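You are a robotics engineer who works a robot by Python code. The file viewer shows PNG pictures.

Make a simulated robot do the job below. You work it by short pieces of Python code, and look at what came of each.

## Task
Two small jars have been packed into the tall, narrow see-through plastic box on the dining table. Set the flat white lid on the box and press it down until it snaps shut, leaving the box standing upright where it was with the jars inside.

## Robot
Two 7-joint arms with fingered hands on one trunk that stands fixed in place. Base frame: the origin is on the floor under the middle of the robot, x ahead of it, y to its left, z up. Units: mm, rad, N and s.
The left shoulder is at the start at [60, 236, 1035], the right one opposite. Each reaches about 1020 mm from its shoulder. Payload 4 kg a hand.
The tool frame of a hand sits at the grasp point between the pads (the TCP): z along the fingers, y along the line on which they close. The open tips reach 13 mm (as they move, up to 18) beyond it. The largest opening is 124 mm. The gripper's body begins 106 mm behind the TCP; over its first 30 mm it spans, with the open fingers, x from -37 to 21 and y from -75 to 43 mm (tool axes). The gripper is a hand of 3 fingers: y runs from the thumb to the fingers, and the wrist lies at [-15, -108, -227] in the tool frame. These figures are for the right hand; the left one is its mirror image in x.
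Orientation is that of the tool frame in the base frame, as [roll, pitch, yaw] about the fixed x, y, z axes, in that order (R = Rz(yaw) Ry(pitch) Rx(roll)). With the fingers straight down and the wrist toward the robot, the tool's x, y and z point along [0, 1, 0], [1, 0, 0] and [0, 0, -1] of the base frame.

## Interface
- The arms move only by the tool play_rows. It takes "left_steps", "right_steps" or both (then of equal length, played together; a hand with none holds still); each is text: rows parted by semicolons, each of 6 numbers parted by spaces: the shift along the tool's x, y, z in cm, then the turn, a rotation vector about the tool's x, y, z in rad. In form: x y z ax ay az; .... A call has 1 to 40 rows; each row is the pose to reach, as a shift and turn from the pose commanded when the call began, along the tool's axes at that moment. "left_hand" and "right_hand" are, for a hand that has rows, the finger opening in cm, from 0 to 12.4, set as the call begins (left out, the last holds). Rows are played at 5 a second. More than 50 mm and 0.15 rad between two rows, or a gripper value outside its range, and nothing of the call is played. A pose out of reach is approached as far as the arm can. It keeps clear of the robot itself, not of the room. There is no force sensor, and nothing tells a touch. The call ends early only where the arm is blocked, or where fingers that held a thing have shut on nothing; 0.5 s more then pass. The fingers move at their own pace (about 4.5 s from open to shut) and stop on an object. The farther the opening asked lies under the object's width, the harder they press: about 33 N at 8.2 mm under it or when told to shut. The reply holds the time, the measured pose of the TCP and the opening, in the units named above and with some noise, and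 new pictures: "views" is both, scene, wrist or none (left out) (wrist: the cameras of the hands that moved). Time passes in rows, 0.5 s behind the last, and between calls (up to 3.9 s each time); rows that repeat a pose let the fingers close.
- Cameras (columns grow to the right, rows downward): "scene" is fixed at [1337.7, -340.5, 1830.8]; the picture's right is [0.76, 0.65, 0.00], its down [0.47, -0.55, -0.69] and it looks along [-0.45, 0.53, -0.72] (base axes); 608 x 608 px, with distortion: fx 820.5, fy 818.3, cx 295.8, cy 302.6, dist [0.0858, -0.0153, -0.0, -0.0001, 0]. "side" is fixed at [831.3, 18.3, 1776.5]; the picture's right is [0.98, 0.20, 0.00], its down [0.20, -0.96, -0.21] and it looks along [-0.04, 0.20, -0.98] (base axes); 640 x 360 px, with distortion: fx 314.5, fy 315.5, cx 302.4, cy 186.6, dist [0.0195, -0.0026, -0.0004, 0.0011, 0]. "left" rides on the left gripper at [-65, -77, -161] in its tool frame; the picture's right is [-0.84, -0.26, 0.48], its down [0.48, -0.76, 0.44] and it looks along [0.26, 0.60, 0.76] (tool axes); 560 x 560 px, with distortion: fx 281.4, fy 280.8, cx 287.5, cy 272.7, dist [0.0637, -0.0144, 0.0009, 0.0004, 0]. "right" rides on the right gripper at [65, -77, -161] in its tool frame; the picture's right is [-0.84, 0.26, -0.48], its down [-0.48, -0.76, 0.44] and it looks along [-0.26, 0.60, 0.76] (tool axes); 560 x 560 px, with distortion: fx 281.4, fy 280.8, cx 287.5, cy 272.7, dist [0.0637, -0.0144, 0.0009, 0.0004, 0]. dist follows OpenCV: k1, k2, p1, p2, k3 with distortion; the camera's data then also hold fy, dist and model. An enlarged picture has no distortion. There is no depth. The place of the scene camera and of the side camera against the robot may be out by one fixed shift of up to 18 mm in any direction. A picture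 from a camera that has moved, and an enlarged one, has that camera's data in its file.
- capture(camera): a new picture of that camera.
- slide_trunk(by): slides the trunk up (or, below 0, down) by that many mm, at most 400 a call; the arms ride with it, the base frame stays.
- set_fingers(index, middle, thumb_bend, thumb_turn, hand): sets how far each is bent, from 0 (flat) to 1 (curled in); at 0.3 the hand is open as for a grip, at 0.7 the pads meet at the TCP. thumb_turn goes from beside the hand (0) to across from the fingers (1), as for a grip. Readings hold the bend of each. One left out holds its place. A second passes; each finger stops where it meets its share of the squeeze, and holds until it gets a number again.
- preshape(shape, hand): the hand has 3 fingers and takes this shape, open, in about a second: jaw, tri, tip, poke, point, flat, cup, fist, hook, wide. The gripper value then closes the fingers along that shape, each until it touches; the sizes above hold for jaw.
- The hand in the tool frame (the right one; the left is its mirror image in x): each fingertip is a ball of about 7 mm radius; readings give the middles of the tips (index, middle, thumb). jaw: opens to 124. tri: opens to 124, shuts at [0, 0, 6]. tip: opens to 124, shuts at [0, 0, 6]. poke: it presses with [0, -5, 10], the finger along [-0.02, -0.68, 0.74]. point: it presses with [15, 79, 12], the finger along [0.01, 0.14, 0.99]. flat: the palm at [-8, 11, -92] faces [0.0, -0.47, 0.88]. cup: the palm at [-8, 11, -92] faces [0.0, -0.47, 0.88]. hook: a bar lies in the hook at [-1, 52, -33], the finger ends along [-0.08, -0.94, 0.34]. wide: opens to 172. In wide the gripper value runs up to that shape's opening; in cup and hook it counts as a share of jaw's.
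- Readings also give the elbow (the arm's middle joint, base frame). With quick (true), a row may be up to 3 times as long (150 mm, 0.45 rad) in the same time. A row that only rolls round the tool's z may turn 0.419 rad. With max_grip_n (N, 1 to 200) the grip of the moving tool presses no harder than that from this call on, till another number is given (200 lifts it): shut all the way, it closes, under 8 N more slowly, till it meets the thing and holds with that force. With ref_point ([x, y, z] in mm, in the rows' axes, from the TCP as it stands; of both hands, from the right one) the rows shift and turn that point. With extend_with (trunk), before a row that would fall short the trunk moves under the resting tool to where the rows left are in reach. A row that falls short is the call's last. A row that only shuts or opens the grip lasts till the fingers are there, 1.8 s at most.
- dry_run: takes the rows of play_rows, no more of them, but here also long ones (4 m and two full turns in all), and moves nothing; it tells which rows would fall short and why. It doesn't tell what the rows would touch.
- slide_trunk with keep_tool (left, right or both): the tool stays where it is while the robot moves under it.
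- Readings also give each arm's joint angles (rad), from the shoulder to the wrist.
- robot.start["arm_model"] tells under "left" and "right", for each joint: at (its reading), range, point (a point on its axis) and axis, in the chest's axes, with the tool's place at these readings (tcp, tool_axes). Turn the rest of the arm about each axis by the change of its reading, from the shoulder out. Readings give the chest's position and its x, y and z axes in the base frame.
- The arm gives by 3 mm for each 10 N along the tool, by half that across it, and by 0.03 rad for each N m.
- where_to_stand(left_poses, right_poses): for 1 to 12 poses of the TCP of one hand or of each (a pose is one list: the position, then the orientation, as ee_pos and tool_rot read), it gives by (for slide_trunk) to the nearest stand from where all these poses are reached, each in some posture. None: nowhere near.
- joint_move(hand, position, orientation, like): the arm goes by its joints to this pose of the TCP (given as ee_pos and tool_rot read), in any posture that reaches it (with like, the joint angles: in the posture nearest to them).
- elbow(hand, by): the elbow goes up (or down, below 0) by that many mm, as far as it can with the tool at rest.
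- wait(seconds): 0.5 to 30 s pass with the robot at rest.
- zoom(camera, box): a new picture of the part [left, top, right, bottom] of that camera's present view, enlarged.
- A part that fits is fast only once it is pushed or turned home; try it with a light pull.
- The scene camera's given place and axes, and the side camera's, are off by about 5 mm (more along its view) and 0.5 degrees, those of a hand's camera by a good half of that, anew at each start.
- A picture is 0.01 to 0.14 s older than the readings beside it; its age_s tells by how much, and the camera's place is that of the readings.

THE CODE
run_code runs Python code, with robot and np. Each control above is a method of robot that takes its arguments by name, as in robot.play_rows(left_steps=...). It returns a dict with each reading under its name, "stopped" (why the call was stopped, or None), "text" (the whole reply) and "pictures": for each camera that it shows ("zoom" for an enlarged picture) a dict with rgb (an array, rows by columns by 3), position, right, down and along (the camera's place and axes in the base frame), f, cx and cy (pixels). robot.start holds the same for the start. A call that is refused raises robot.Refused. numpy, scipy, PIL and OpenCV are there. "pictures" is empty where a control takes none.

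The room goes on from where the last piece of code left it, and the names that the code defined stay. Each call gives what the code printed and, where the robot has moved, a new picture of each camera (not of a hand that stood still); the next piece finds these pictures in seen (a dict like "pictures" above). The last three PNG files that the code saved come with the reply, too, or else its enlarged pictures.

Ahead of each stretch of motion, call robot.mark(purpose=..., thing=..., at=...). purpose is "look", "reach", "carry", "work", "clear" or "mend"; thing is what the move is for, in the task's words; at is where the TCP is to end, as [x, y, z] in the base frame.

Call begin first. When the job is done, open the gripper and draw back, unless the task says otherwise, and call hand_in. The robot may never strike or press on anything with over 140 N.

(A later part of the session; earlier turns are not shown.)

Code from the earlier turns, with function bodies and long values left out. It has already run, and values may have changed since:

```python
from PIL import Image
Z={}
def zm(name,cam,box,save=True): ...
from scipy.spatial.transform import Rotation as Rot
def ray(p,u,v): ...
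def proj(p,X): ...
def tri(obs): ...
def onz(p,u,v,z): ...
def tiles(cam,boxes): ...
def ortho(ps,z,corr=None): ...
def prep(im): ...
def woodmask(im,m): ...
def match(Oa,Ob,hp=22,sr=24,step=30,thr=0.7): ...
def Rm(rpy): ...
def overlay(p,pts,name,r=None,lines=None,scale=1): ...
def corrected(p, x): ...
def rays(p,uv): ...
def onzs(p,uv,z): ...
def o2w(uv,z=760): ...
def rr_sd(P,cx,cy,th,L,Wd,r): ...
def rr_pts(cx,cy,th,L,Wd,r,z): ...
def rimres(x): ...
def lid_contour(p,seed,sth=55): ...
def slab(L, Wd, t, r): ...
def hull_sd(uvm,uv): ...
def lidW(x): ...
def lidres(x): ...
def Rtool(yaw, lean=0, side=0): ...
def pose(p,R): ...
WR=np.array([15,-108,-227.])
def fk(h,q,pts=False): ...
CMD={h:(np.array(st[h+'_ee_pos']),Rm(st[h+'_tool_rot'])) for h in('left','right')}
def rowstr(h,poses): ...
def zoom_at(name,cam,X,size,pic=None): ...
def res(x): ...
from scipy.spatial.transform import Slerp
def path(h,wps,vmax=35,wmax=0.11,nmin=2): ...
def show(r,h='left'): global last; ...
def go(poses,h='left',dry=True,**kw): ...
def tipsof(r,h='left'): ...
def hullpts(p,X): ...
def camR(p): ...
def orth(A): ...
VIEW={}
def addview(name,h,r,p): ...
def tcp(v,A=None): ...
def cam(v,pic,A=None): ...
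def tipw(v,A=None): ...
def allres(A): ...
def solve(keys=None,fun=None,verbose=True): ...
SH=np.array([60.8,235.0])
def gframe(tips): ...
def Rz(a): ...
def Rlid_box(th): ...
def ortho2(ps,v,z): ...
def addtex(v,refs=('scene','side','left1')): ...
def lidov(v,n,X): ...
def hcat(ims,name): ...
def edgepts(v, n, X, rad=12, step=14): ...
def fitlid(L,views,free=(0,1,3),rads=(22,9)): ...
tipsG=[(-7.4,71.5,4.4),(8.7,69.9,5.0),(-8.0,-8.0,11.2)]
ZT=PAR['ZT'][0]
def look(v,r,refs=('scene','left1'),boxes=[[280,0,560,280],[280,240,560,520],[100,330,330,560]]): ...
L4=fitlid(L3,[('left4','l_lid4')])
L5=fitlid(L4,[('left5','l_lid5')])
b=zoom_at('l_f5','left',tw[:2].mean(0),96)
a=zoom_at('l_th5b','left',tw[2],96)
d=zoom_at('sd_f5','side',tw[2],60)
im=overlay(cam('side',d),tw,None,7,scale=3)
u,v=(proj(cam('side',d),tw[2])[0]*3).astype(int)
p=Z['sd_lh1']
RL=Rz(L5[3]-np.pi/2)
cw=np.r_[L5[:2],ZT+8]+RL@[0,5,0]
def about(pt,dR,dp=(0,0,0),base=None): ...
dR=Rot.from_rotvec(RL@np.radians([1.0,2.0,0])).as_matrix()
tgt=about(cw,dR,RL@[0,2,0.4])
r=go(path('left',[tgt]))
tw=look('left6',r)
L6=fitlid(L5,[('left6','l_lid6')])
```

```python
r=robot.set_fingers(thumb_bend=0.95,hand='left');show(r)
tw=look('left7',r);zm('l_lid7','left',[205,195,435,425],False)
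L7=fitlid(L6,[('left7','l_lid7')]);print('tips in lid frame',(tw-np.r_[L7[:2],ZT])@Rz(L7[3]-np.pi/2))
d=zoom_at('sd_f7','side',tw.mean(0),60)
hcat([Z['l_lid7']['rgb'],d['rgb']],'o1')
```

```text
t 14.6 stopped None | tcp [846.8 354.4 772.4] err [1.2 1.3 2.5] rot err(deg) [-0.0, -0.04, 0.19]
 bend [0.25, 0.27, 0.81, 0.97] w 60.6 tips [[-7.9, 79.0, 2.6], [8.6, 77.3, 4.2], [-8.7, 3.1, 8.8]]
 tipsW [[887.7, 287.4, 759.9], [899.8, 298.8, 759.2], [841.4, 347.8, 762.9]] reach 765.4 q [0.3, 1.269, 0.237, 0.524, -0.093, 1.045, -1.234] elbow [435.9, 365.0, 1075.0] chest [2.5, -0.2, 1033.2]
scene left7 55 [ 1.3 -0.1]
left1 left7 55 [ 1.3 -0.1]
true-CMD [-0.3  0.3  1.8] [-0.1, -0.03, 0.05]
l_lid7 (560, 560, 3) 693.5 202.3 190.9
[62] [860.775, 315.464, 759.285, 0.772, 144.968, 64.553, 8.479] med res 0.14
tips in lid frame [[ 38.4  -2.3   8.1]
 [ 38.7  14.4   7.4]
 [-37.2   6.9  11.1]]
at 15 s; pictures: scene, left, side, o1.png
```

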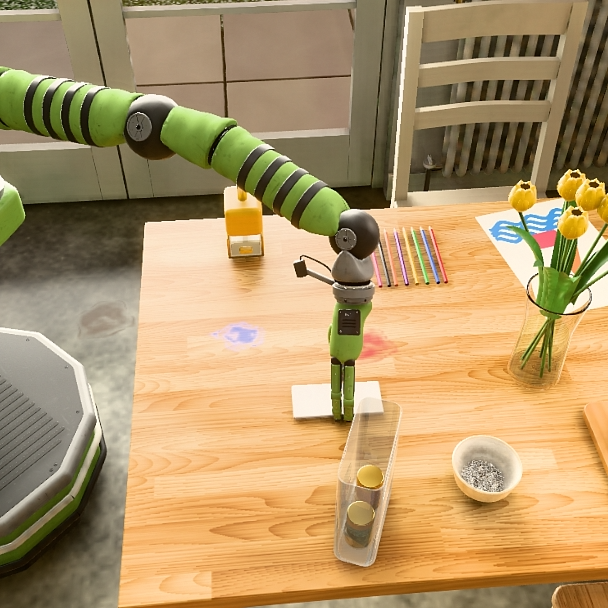

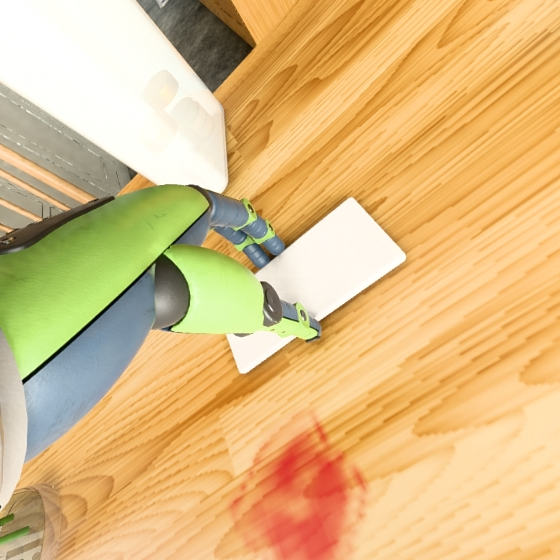

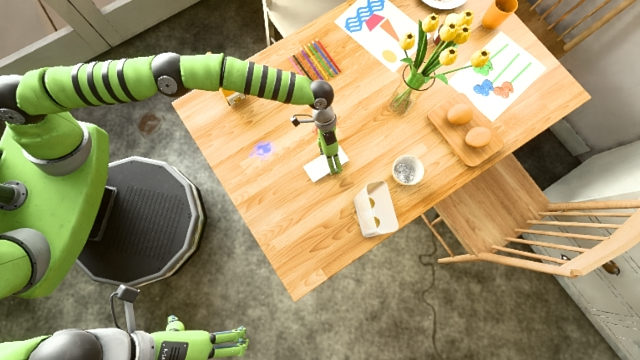

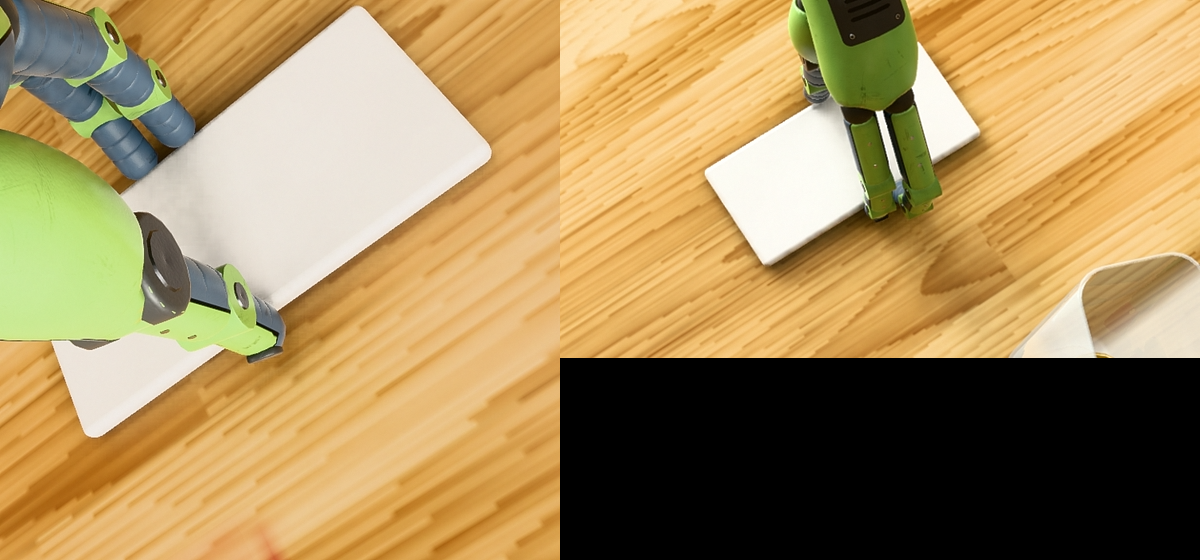

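```python
a=zoom_at('l_th7','left',tw[2],96);b=zoom_at('l_f7','left',tw[:2].mean(0),96)
hcat([overlay(cam('left7',a),tw,None,7),overlay(cam('left7',b),tw,None,7)],'o1')
d=Z['sd_f7'];im=overlay(cam('side',d),tw,None,7,scale=4);u,v=(proj(cam('side',d),tw[2])[0]*4).astype(int)
c_=zoom_at('sc_f7','scene',tw[:2].mean(0),104)
hcat([im[v-300:v+300,u-300:u+300],overlay(cam('scene',c_),tw,None,7)],'o2')
```

```text
at 15 s; pictures: o1.png, o2.png
```

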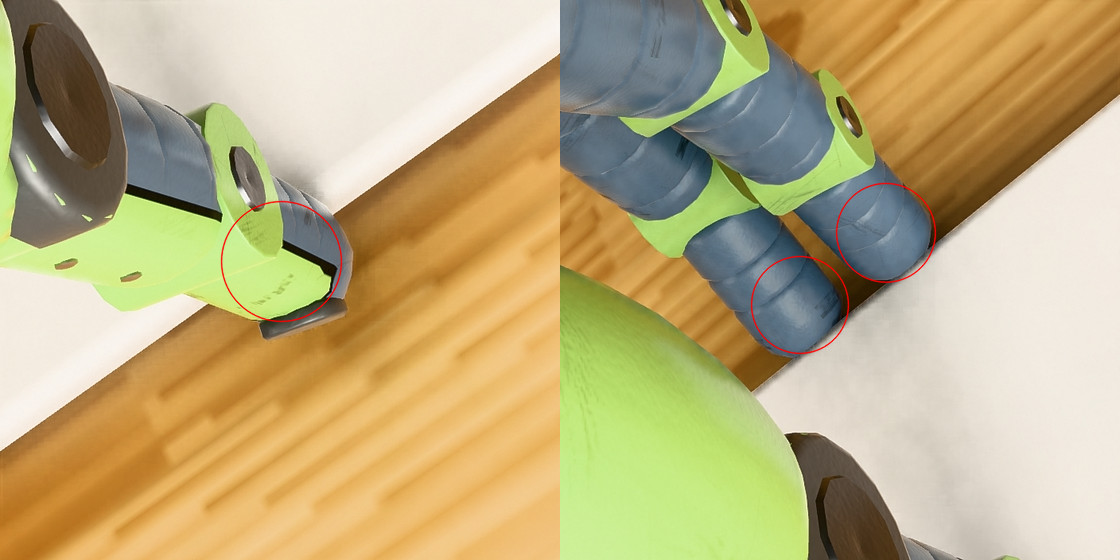

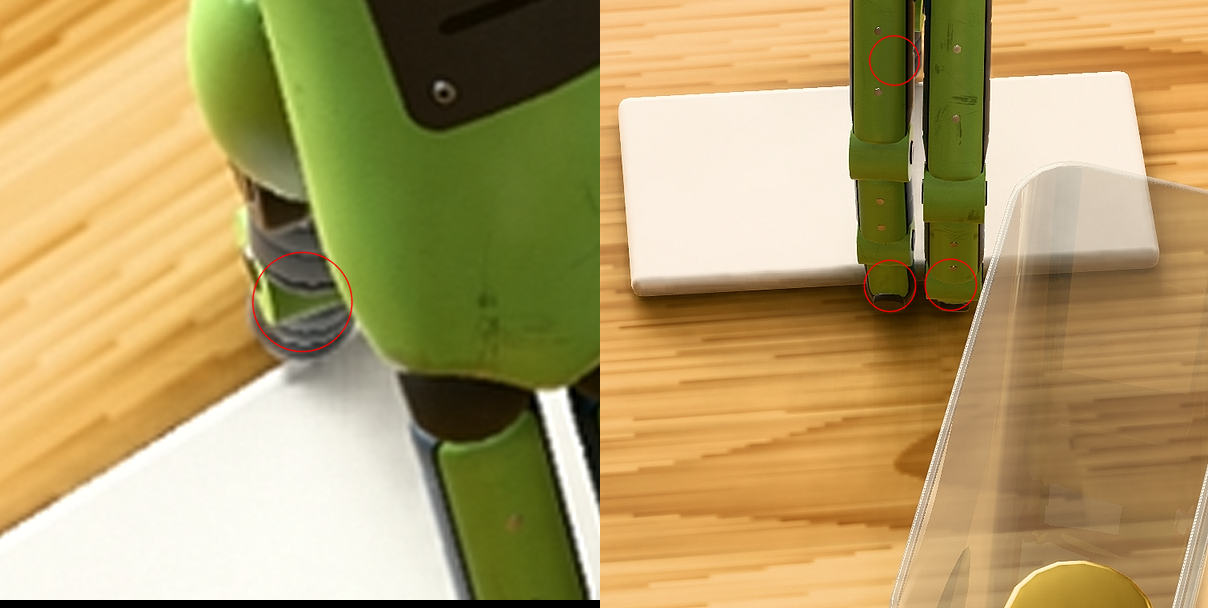

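```python
robot.mark(purpose='carry',thing='flat white lid',at=[990,157,962])
r=go(path('left',[(CMD['left'][0]+[-2,0,10],CMD['left'][1])],vmax=8))
tw=look('left8',r);zm('l_lid8','left',[205,195,435,425],False)
c_=zoom_at('sc_f8','scene',tw[:2].mean(0),104)
hcat([Z['l_lid7']['rgb'],Z['l_lid8']['rgb']],'o1');hcat([c_['rgb'],zoom_at('l_th8','left',tw[2],96)['rgb']],'o2')
```

```text
t 15.7 stopped None | tcp [844.6 353.3 780.2] err [1.  0.2 0.3] rot err(deg) [-0.0, -0.04, 0.19]
 bend [0.28, 0.29, 0.86, 0.98] w 44.8 tips [[-9.2, 74.4, 2.9], [9.0, 71.8, 4.3], [-10.3, 14.1, 7.2]]
 tipsW [[881.7, 289.2, 767.9], [894.6, 302.4, 767.6], [844.5, 336.9, 770.9]] reach 762.7 q [0.298, 1.244, 0.236, 0.552, -0.094, 1.042, -1.225] elbow [434.1, 367.1, 1085.7] chest [2.6, -0.2, 1033.1]
scene left8 60 [-0.  -0.1]
left1 left8 62 [-0.  -0.1]
true-CMD [ 0.5 -0.4  0.4] [-0.1, -0.06, 0.07]
l_lid8 (560, 560, 3) 693.5 202.3 190.9
at 16 s; pictures: scene, left, side, o1.png, o2.png
```

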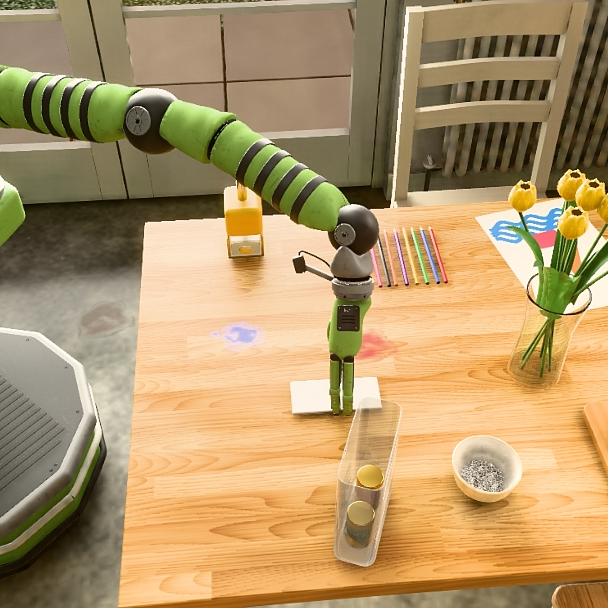

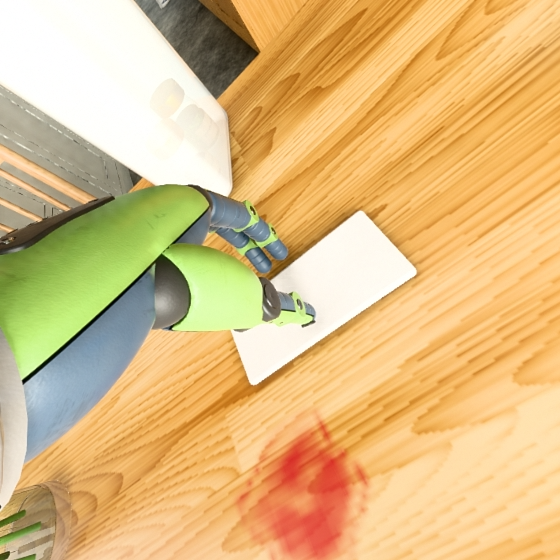

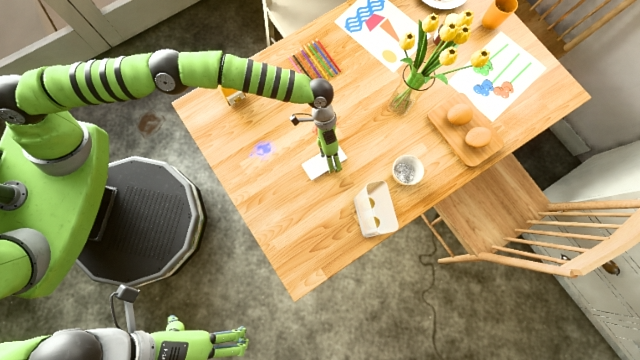

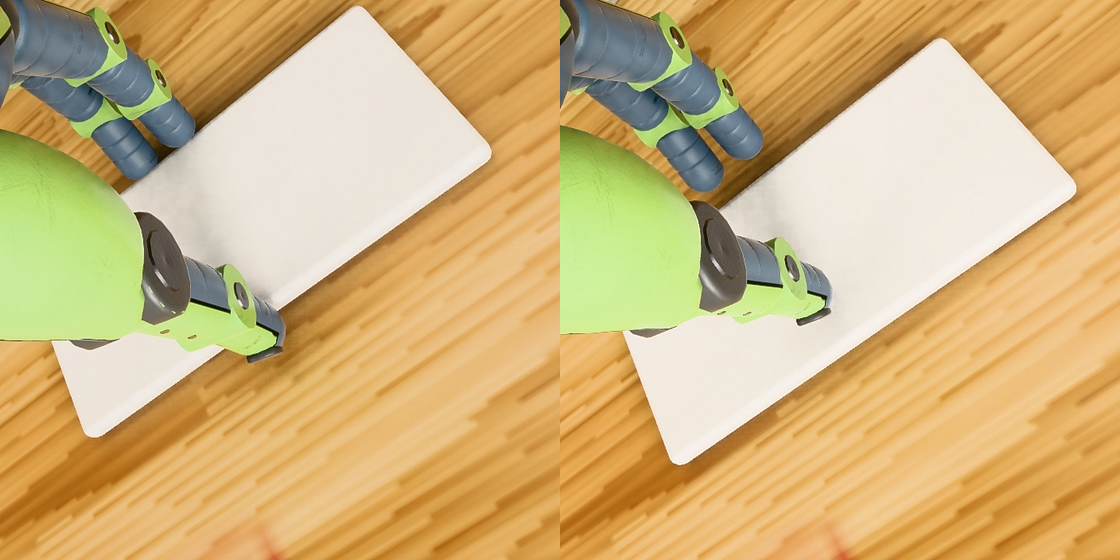

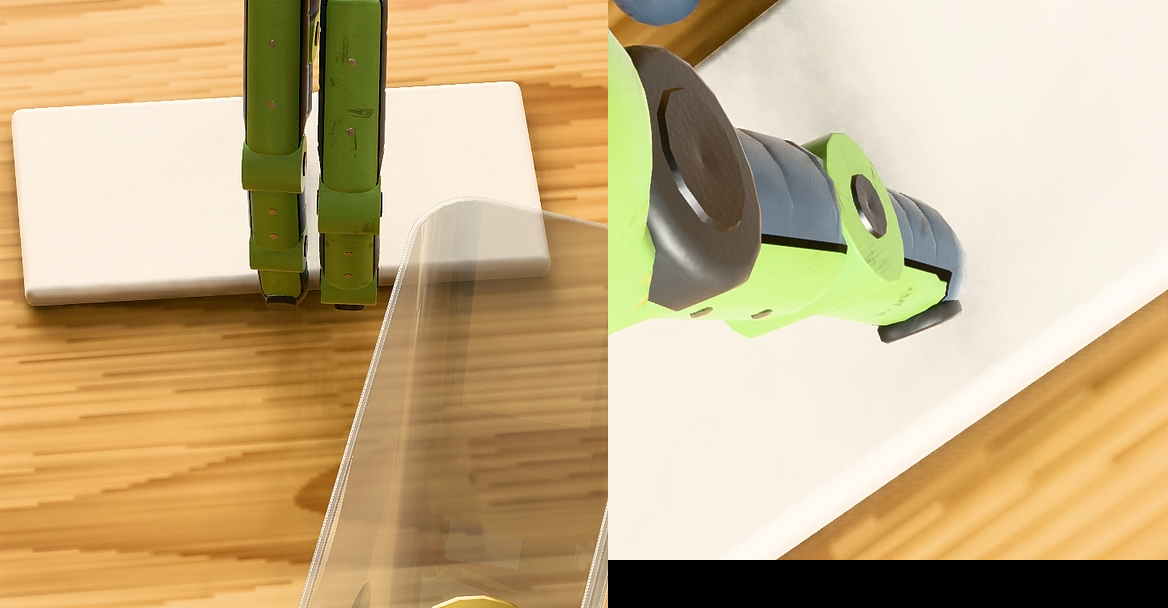

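```python
L8=fitlid(L7,[('left8','l_lid8')],rads=(25,12,8))
RL=Rz(L8[3]-np.pi/2);Rg=RL@Rtool(0)
pg=np.r_[L8[:2],ZT+7.5+11]+RL@[0,6,0]
print(pg,np.linalg.norm(pg+Rg@WR-[*SH,1034]))
robot.mark(purpose='mend',thing='flat white lid',at=pg.round().tolist())
p0,R0=CMD['left'];sl=Slerp([0,1],Rot.from_matrix([R0,Rg]));ph=pg+[0,0,20]
poses=[(np.r_[(p0+(ph-p0)*s)[:2],p0[2]+(ph[2]-p0[2])*min(1,0.6+3*s)],sl(s).as_matrix()) for s in [0.04,0.12,0.24,0.38,0.52,0.66,0.78,0.88,0.96,1]]
r=go(poses,left_hand=8.0)
```

```text
[74] [853.566, 321.437, 759.285, 3.914, 144.968, 64.553, 8.479] med res 0.13
[849.3 317.3 769.7] 853.8807182681849
NOT PLAYED left hand would fall short: row 2, 3, 4, 5, 6, 7, 8, 9, 10 (row 2: the arm is stretched; short by 4.0 mm and 0.227 rad; no clear posture reaches the last pose from here; with extend_with the robot looks for a place from which the rows are in reach)
left fingertips at the last pose, as now bent (base frame): [[805.0, 377.0, 788.0], [793.0, 363.0, 786.0], [847.0, 335.0, 784.0]]
at 16 s; pictures: scene, side
```

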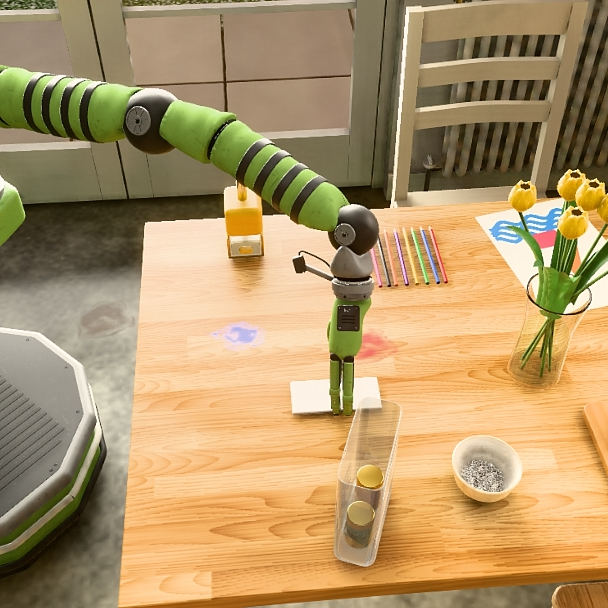

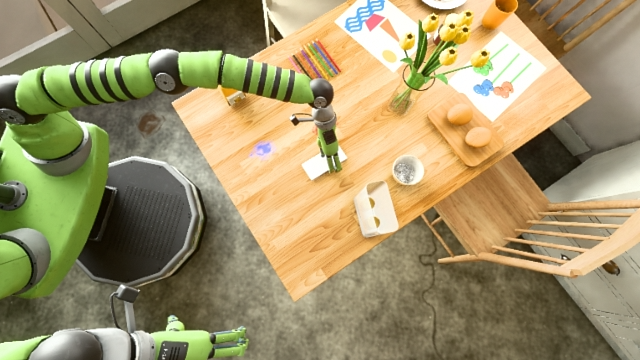

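```python
L8[3]%=np.pi
RL=Rz(L8[3]-np.pi/2);Rg=RL@Rtool(0)
pg=np.r_[L8[:2],ZT+7.5+11]+RL@[0,14,0]
print(pg,np.linalg.norm(pg+Rg@WR-[*SH,1034]))
robot.mark(purpose='mend',thing='flat white lid',at=pg.round().tolist())
p0,R0=CMD['left'];assert Rot.from_matrix(R0.T@Rg).magnitude()<0.3
sl=Slerp([0,1],Rot.from_matrix([R0,Rg]));ph=pg+[0,0,20]
poses=[(np.r_[(p0+(ph-p0)*s)[:2],p0[2]+(ph[2]-p0[2])*min(1,0.6+3*s)],sl(s).as_matrix()) for s in [0.04,0.12,0.24,0.38,0.52,0.66,0.78,0.88,0.96,1]]
r=go(poses,left_hand=7.6)
tw=look('left9',r);zm('l_lid9','left',[215,215,485,485],False)
L9=fitlid(L8,[('left9','l_lid9')]);print('tips in lid frame',(tw-np.r_[L9[:2],ZT])@Rz(L9[3]-np.pi/2))
a=zoom_at('l_th9','left',tw[2],96);b=zoom_at('l_f9','left',tw[:2].mean(0),96)
hcat([overlay(cam('left9',a),tw,None,7),overlay(cam('left9',b),tw,None,7)],'o1')
```

```text
[863.6 331.2 769.7] 761.7269732922424
t 18.1 stopped None | tcp [864.7 332.5 790.5] err [1.1 1.3 0.8] rot err(deg) [0.13, -0.27, 0.06]
 bend [0.46, 0.45, 0.45, 0.99] w 76.5 tips [[-8.0, 45.7, 5.8], [8.8, 44.4, 5.6], [-0.4, -46.1, 5.0]]
 tipsW [[890.9, 294.2, 784.7], [902.0, 306.9, 785.0], [832.2, 365.2, 785.4]] reach 761.0 q [0.312, 1.236, 0.279, 0.581, -0.028, 0.941, -1.14] elbow [428.4, 371.1, 1087.6] chest [2.6, -0.2, 1033.1]
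scene left9 82 [ 0.8 -1.1]
left1 left9 83 [ 0.8 -1.1]
true-CMD [-0.1 -0.4  1.2] [0.15, -0.11, 0.04]
l_lid9 (560, 560, 3) 596.7 152.8 122.8
[65] [853.478, 321.581, 759.285, 0.771, 144.968, 64.553, 8.479] med res 0.24
tips in lid frame [[ 46.1   5.7  33.8]
 [ 44.8  22.5  34.1]
 [-45.7  13.1  34.7]]
at 18 s; pictures: scene, left, side, o1.png
```

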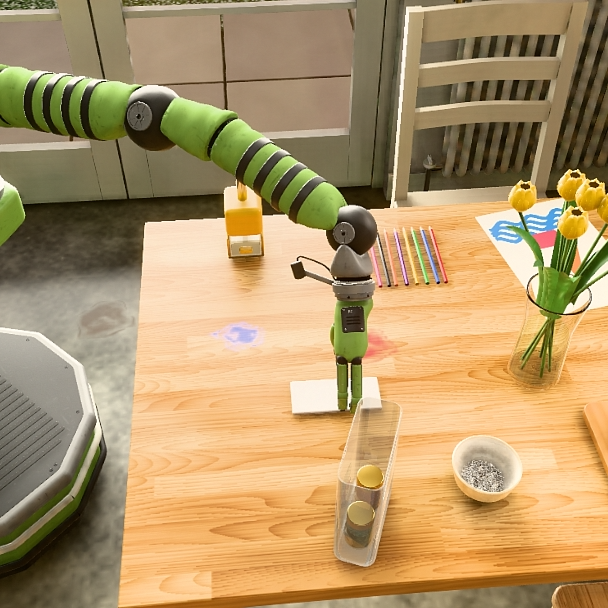

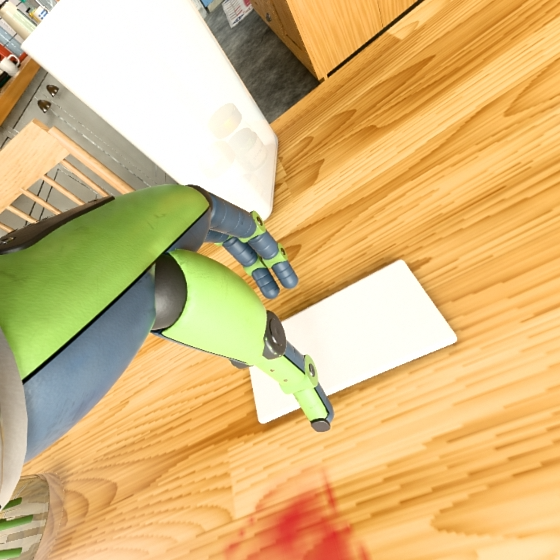

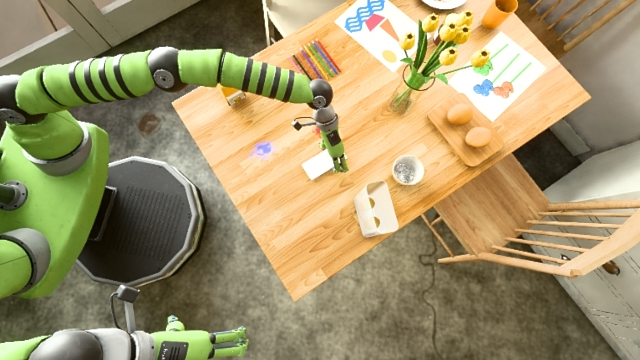

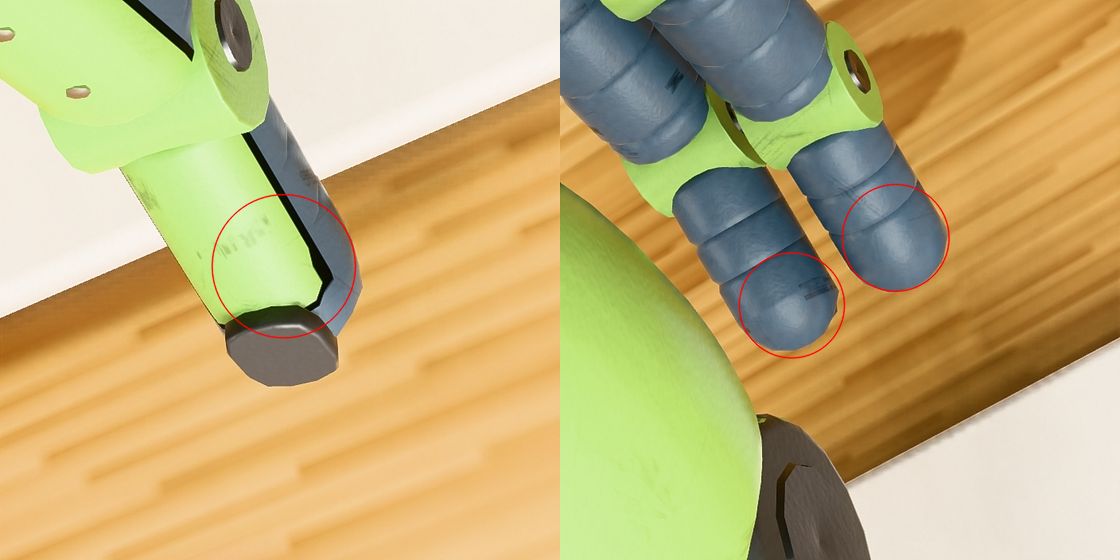

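```python
def totool(v,X): p,R=tcp(v);return (np.array(X)-p)@R
ip,e=tri([(cam('scene',Z['sc_lh']),72,229),(cam('side',Z['sd_lh']),105,188),(cam('left',Z['l_th0']),216,77)]);print('IP face',totool('left',ip),e,'tip',VIEW['left'][3][2]);Dd=np.linalg.norm(ip-tipw('left')[2]);print(Dd)
for nm,o in [('IP',[(128,302),(171,237)]),('tip',[(166,378),(211,263)]),('idx DIP',[(403,440),(468,297)]),('idx tip',[(436,499),(490,312)])]:
    X,e=tri([(cam('scene',Z['sc_lh1']),*o[0]),(cam('side',Z['sd_lh1']),*o[1])]);print(nm,totool('left',X),e)
X,e=tri([(cam('scene',Z['sc_lh']),84,286),(cam('side',Z['sd_lh']),114,207)]);print('tip0',totool('left',X),e)
for v,n,uv in [('left9','l_th9',(235,35)),('left7','l_th7',(247,178)),('left5','l_th5',(255,226)),('left1','l_th1',(259,212)),('left8','l_th8',(261,205))]:
    o,d=ray(cam(v,Z[n]),*uv);t=tipw(v)[2];b=d@(t-o);disc=b*b-((t-o)@(t-o)-Dd**2)
    print(v,'tip',VIEW[v][3][2],'tip - IP face',VIEW[v][3][2]-totool(v,o+d*(b-np.sqrt(max(disc,0)))),round(disc))
zm('l_hand9','left',[150,190,410,450]);
```

```text
IP face [ -9.8 -59.1 -24.2] [0.4, 0.3, 0.0] tip [ -0.2 -69.5   1.8]
29.59117598600166
IP [-14.6 -31.4 -19.2] [0.6, 0.6]
tip [ -6.9 -27.5   8. ] [0.4, 0.4]
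idx DIP [-19.1  79.9 -24. ] [0.1, 0.1]
idx tip [-10.4  81.9  -1.2] [0.2, 0.2]
tip0 [ -1.2 -67.9   1.5] [0.7, 0.7]
left9 tip [ -0.4 -46.1   5. ] tip - IP face [ 11.1 -14.8  23.1] 405
left7 tip [-8.7  3.1  8.8] tip - IP face [ 8.6  3.6 28.1] 769
left5 tip [ -5.3 -25.8  10.8] tip - IP face [ 8.4  4.4 28. ] 854
left1 tip [-8.3 -7.3 10.8] tip - IP face [ 7.6  4.3 28.3] 813
left8 tip [-10.3  14.1   7.2] tip - IP face [ 7.6  7.4 27.6] 813
l_hand9 (560, 560, 3) 614.9 295.9 180.4
at 18 s; pictures: l_hand9.png
```

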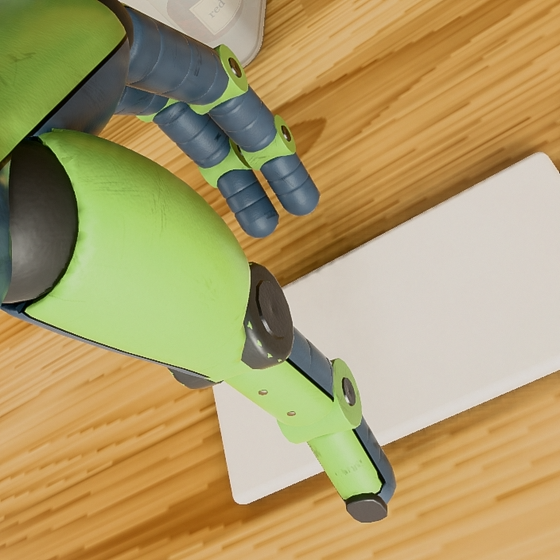

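```python
tipsG=[(-7.8,78.0,3.0),(8.8,76.3,5.4),(-8.6,0.5,10.2)]
G,c,s,off=gframe(tipsG);RL=Rz(L9[3]-np.pi/2);Rg=RL@G.T
pg=np.r_[L9[:2],ZT+6.3]+RL@[0,14,0]-Rg@c
print(pg,G.T@(WR-c),np.linalg.norm(pg+Rg@WR-[*SH,1034]))
robot.mark(purpose='mend',thing='flat white lid',at=pg.round().tolist())
r=robot.set_fingers(index=0.235,middle=0.235,thumb_bend=0.80,hand='left');show(r)
r=go(path('left',[(pg+RL@[-3,0,14],Rg)],vmax=7,wmax=0.03))
```

```text
[842.5 363.1 768.8] [-125.     0.4  247.3] 740.3599226928791
t 19.5 stopped None | tcp [864.8 332.4 790.5] err [1.2 1.2 0.8] rot err(deg) [-0.03, -0.27, 0.06]
 bend [0.27, 0.26, 0.79, 1.0] w 62.5 tips [[-8.1, 76.3, 0.7], [9.6, 78.9, 4.4], [-5.4, -1.2, 9.0]]
 tipsW [[912.3, 272.1, 790.0], [926.8, 282.6, 786.4], [860.1, 329.5, 781.5]] reach 761.1 q [0.312, 1.236, 0.279, 0.579, -0.026, 0.942, -1.14] elbow [432.9, 371.6, 1085.3] chest [2.7, -0.2, 1033.1]
t 21.8 stopped None | tcp [839.8 366.4 781.9] err [-0.6  1.1 -0.9] rot err(deg) [-0.21, -0.05, 0.45]
 bend [0.23, 0.23, 0.81, 1.0] w 50.4 tips [[-9.1, 82.8, 0.5], [10.2, 84.2, 3.8], [-8.0, 17.2, 4.6]]
 tipsW [[884.4, 296.6, 772.8], [900.5, 307.8, 771.9], [844.5, 348.9, 774.8]] reach 737.5 q [0.344, 1.112, 0.246, 0.826, -0.098, 0.812, -1.248] elbow [416.9, 393.0, 1126.8] chest [2.6, -0.1, 1033.1]
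at 22 s; pictures: scene, left, side
```

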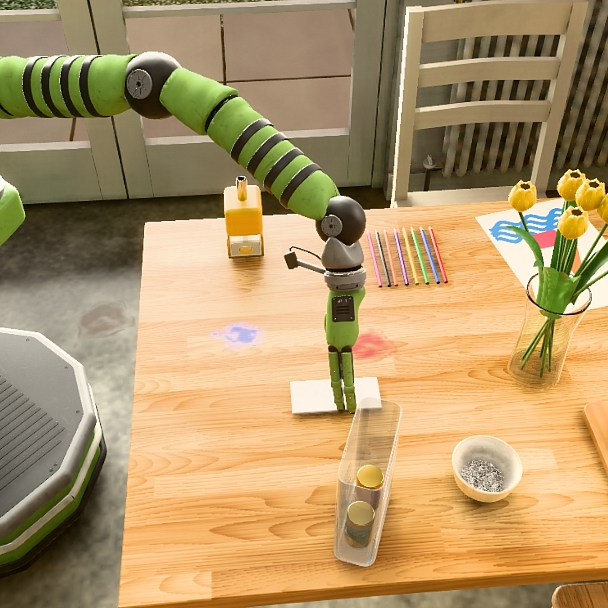

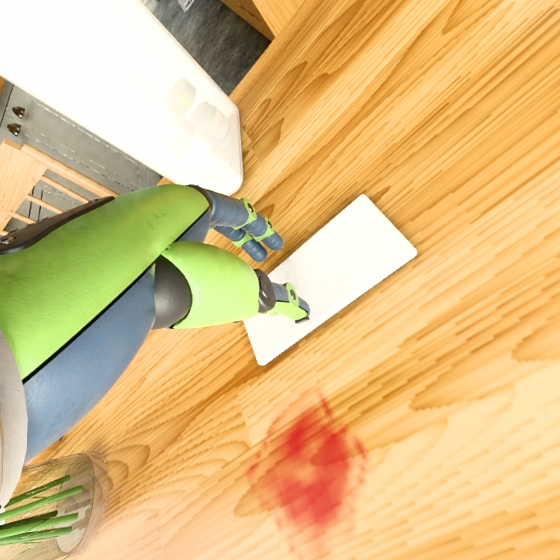

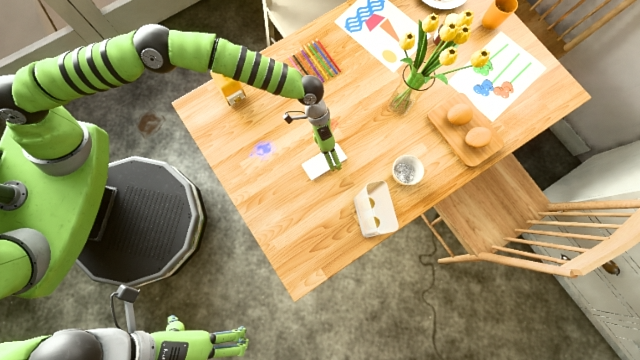

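```python
r=robot.set_fingers(thumb_bend=0.72,hand='left');show(r)
tw=look('left10',r);print('tips in lid frame',(tw-np.r_[L9[:2],ZT])@Rz(L9[3]-np.pi/2))
a=zoom_at('l_th10','left',tw[2],96);b=zoom_at('l_f10','left',tw[:2].mean(0),96)
hcat([overlay(cam('left10',a),tw,None,7),overlay(cam('left10',b),tw,None,7)],'o1')
```

```text
t 23.2 stopped None | tcp [839.7 366.2 781.9] err [-0.7  0.9 -0.9] rot err(deg) [-0.12, 0.02, 0.4]
 bend [0.23, 0.23, 0.35, 1.0] w 67.0 tips [[-9.1, 82.8, 0.5], [10.2, 84.2, 3.8], [-5.7, 0.2, 8.6]]
 tipsW [[884.2, 296.4, 772.6], [900.3, 307.6, 771.8], [835.8, 363.9, 772.6]] reach 737.6 q [0.344, 1.112, 0.246, 0.826, -0.098, 0.812, -1.248] elbow [416.9, 393.0, 1126.8] chest [2.6, -0.1, 1033.1]
scene left10 70 [-0.5 -1.1]
left1 left10 66 [-0.5 -1.3]
true-CMD [-0.9 -0.3  0.9] [-0.14, -0.04, 0.33]
tips in lid frame [[ 40.2   3.4  23.2]
 [ 43.4  22.8  22.4]
 [-41.9  15.8  23.2]]
at 23 s; pictures: scene, left, side, o1.png
```

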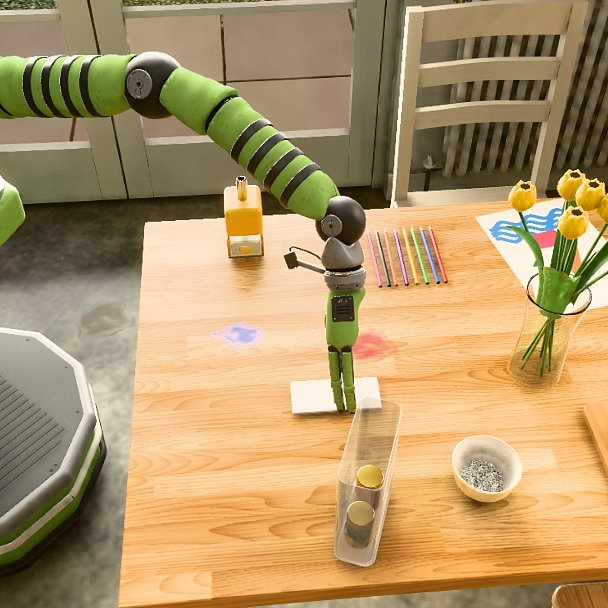

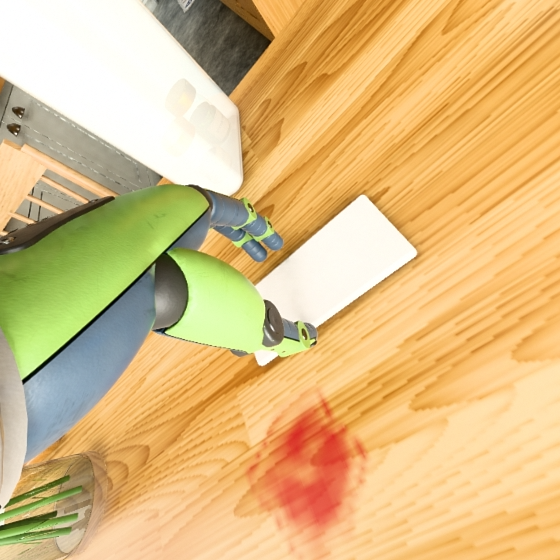

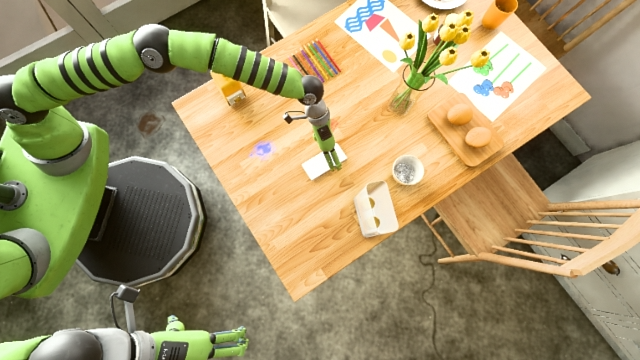

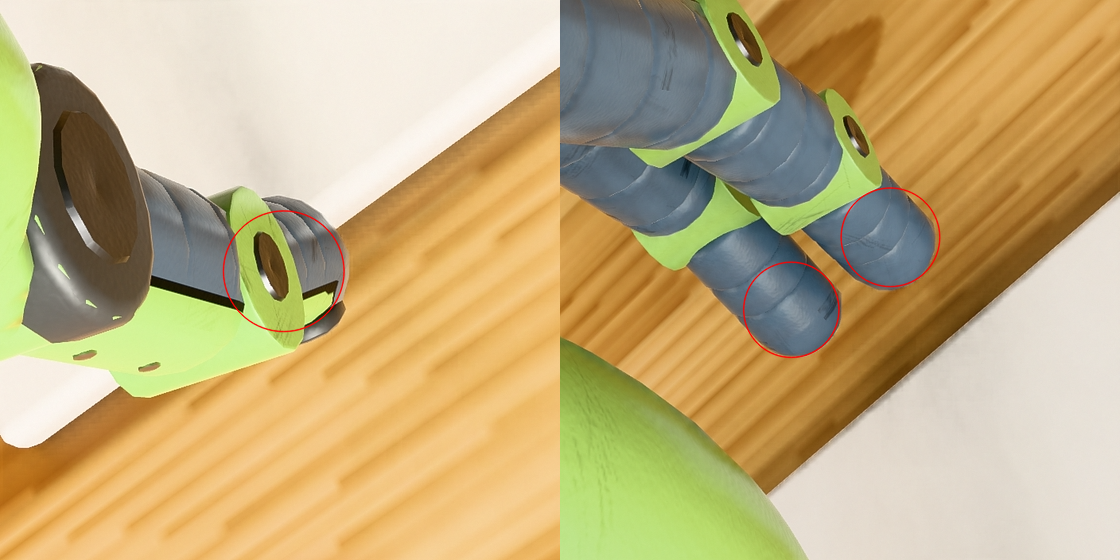

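```python
tgt=about(tw[:2].mean(0),Rot.from_rotvec(RL@np.radians([0,-0.5,0])).as_matrix(),[0,0,-16.0])
r=go(path('left',[tgt],vmax=7))
def state(v,L):
    tw=look(v,last);zm('l_'+v,'left',[195,175,435,415],False)
    L=fitlid(L,[(v,'l_'+v)]);L[3]%=np.pi;print('tips in lid frame',(tw-np.r_[L[:2],ZT])@Rz(L[3]-np.pi/2))
    a=zoom_at('th_'+v,'left',tw[2],96);b=zoom_at('f_'+v,'left',tw[:2].mean(0),96)
    hcat([overlay(cam(v,a),tw,None,7),overlay(cam(v,b),tw,None,7)],'o1');return tw,L
tw,L11=state('left11',L9)
```

```text
t 24.9 stopped None | tcp [841.5 367.7 771.5] err [1.1 2.4 5.4] rot err(deg) [0.11, -0.39, 0.33]
 bend [0.23, 0.23, 0.78, 0.99] w 60.9 tips [[-9.1, 82.8, 0.5], [10.2, 84.2, 3.8], [-7.3, 6.9, 6.1]]
 tipsW [[886.0, 297.8, 763.0], [902.2, 309.0, 762.3], [840.5, 358.8, 763.9]] reach 737.9 q [0.356, 1.129, 0.255, 0.826, -0.094, 0.787, -1.269] elbow [417.8, 396.6, 1118.9] chest [2.0, -0.3, 1033.2]
scene left11 55 [ 0.2 -0.1]
left1 left11 55 [ 0.2 -0.1]
true-CMD [0.4 0.8 5.1] [-0.01, -0.38, 0.27]
l_left11 (560, 560, 3) 663.4 217.2 229.1
[63] [854.403, 321.504, 759.285, 0.771, 144.968, 64.553, 8.479] med res 0.1
tips in lid frame [[ 39.7   4.5  11.6]
 [ 42.9  23.8  10.9]
 [-35.8  14.4  12.4]]
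at 25 s; pictures: scene, left, side, o1.png
```

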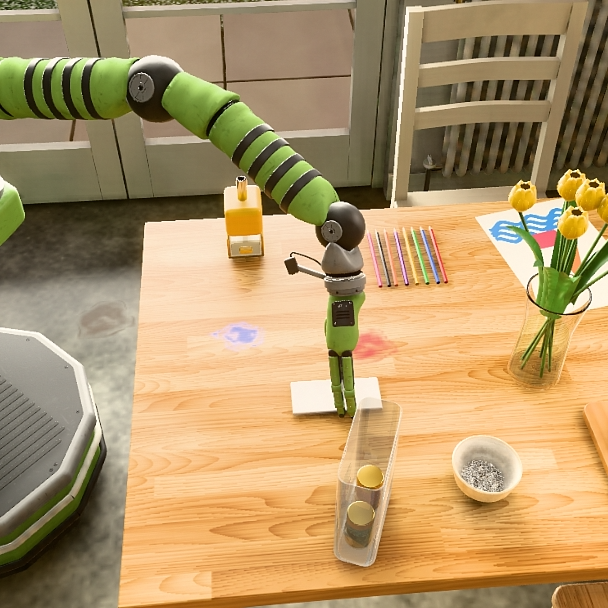

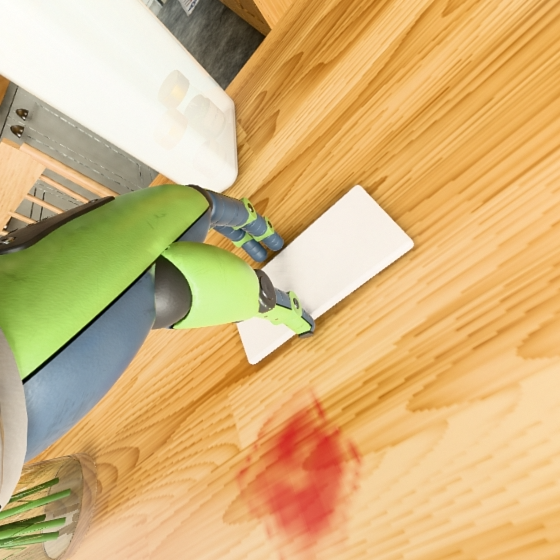

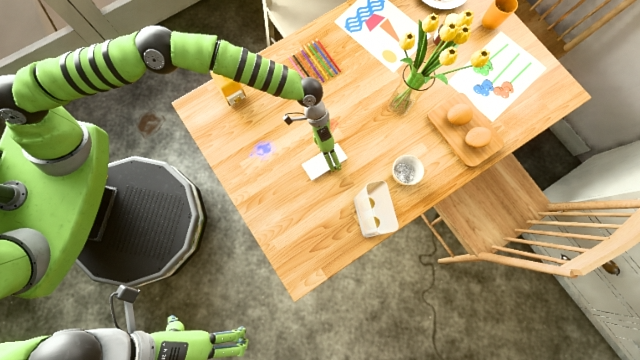

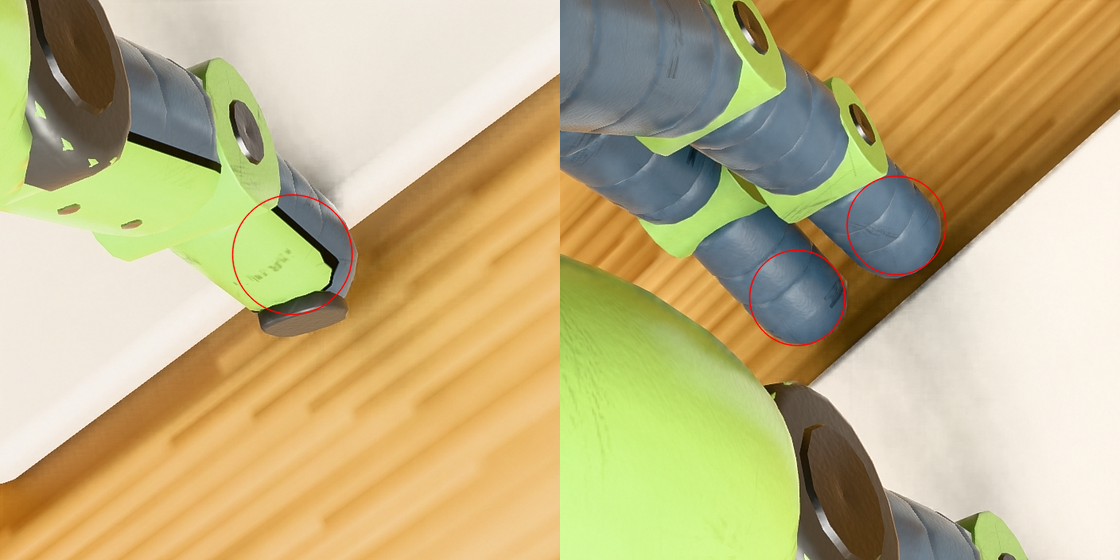

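```python
r=go(path('left',[(CMD['left'][0]+[0,0,13],CMD['left'][1])],vmax=15))
r=robot.set_fingers(thumb_bend=0.70,hand='left');show(r)
tw,L12=state('left12',L11)
```

```text
t 26.1 stopped None | tcp [841.6 365.7 778.9] err [ 1.2  0.4 -0.2] rot err(deg) [0.13, -0.23, 0.34]
 bend [0.23, 0.23, 0.38, 0.99] w 69.1 tips [[-9.1, 82.8, 0.5], [10.1, 84.5, 4.1], [-6.4, -0.5, 9.0]]
 tipsW [[886.1, 295.8, 770.2], [902.4, 306.8, 769.2], [836.8, 363.5, 769.2]] reach 737.2 q [0.349, 1.114, 0.251, 0.833, -0.096, 0.794, -1.258] elbow [416.1, 395.4, 1126.7] chest [2.6, -0.1, 1033.1]
t 27.6 stopped None | tcp [841.6 365.8 778.8] err [ 1.2  0.5 -0.3] rot err(deg) [0.13, -0.23, 0.34]
 bend [0.23, 0.23, 0.39, 0.99] w 67.1 tips [[-9.1, 82.8, 0.5], [10.1, 84.5, 4.1], [-6.1, 1.8, 9.6]]
 tipsW [[886.1, 295.9, 770.1], [902.4, 306.9, 769.1], [838.5, 362.1, 768.3]] reach 737.2 q [0.349, 1.114, 0.251, 0.833, -0.096, 0.794, -1.258] elbow [416.1, 395.4, 1126.7] chest [2.6, -0.1, 1033.1]
scene left12 64 [0.9 0. ]
left1 left12 61 [0.9 0.1]
true-CMD [ 0.4 -0.2  0.6] [0.11, -0.33, 0.33]
l_left12 (560, 560, 3) 663.4 217.2 229.1
[62] [854.266, 321.578, 759.285, 0.767, 144.968, 64.553, 8.479] med res 0.16
tips in lid frame [[ 40.5   4.1  19.8]
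 [ 43.9  23.3  18.8]
 [-40.2  15.7  17.9]]
at 28 s; pictures: scene, left, side, o1.png
```

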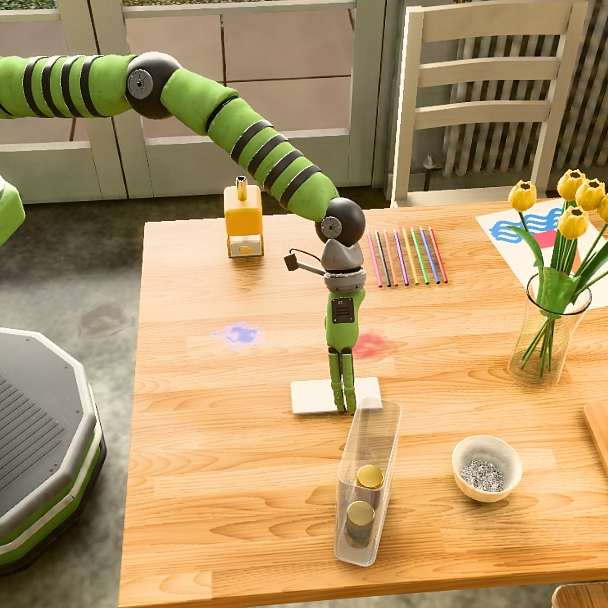

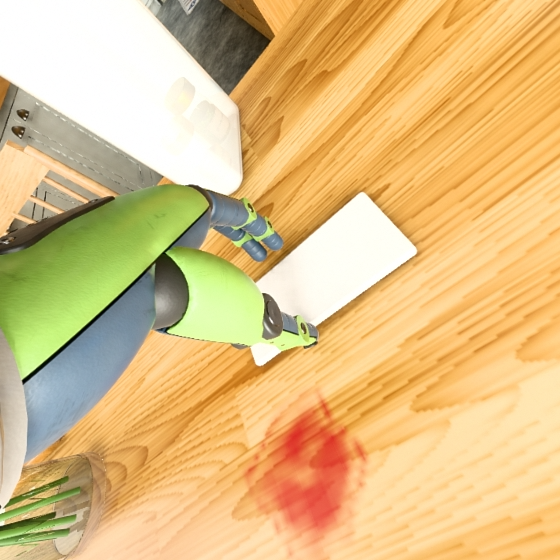

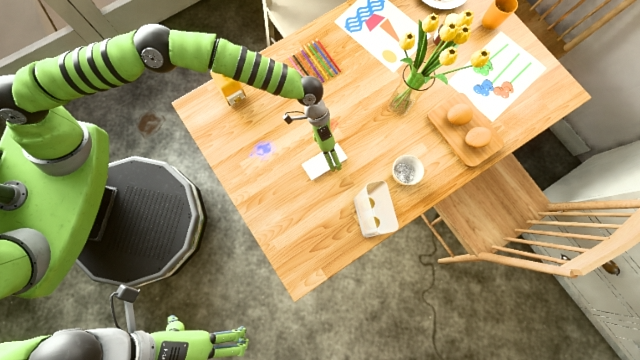

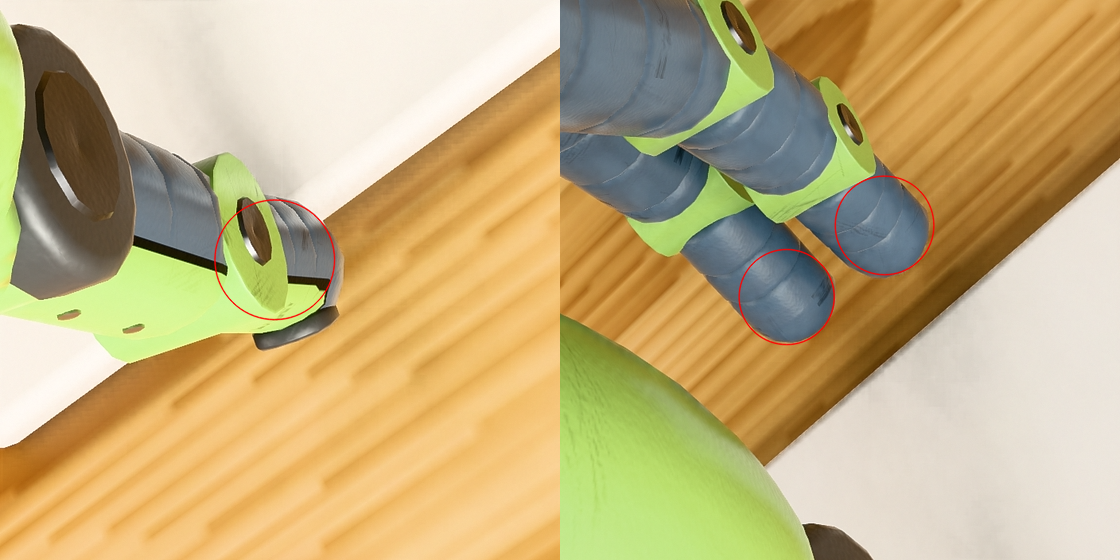

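```python
for i in range(2):
    r=robot.wait(seconds=0.7);print(r['time'],r['left_bend'],r['left_fingertips'])
last=r
```

```text
28.3 [0.23, 0.23, 0.86, 1.0] [[-9.1, 82.8, 0.5], [10.1, 84.5, 4.1], [-5.9, 5.4, 8.6]]
29.0 [0.23, 0.23, 0.87, 0.99] [[-9.1, 82.8, 0.5], [10.1, 84.5, 4.1], [-7.6, 9.5, 8.3]]
at 29 s; pictures: scene, left, side
```

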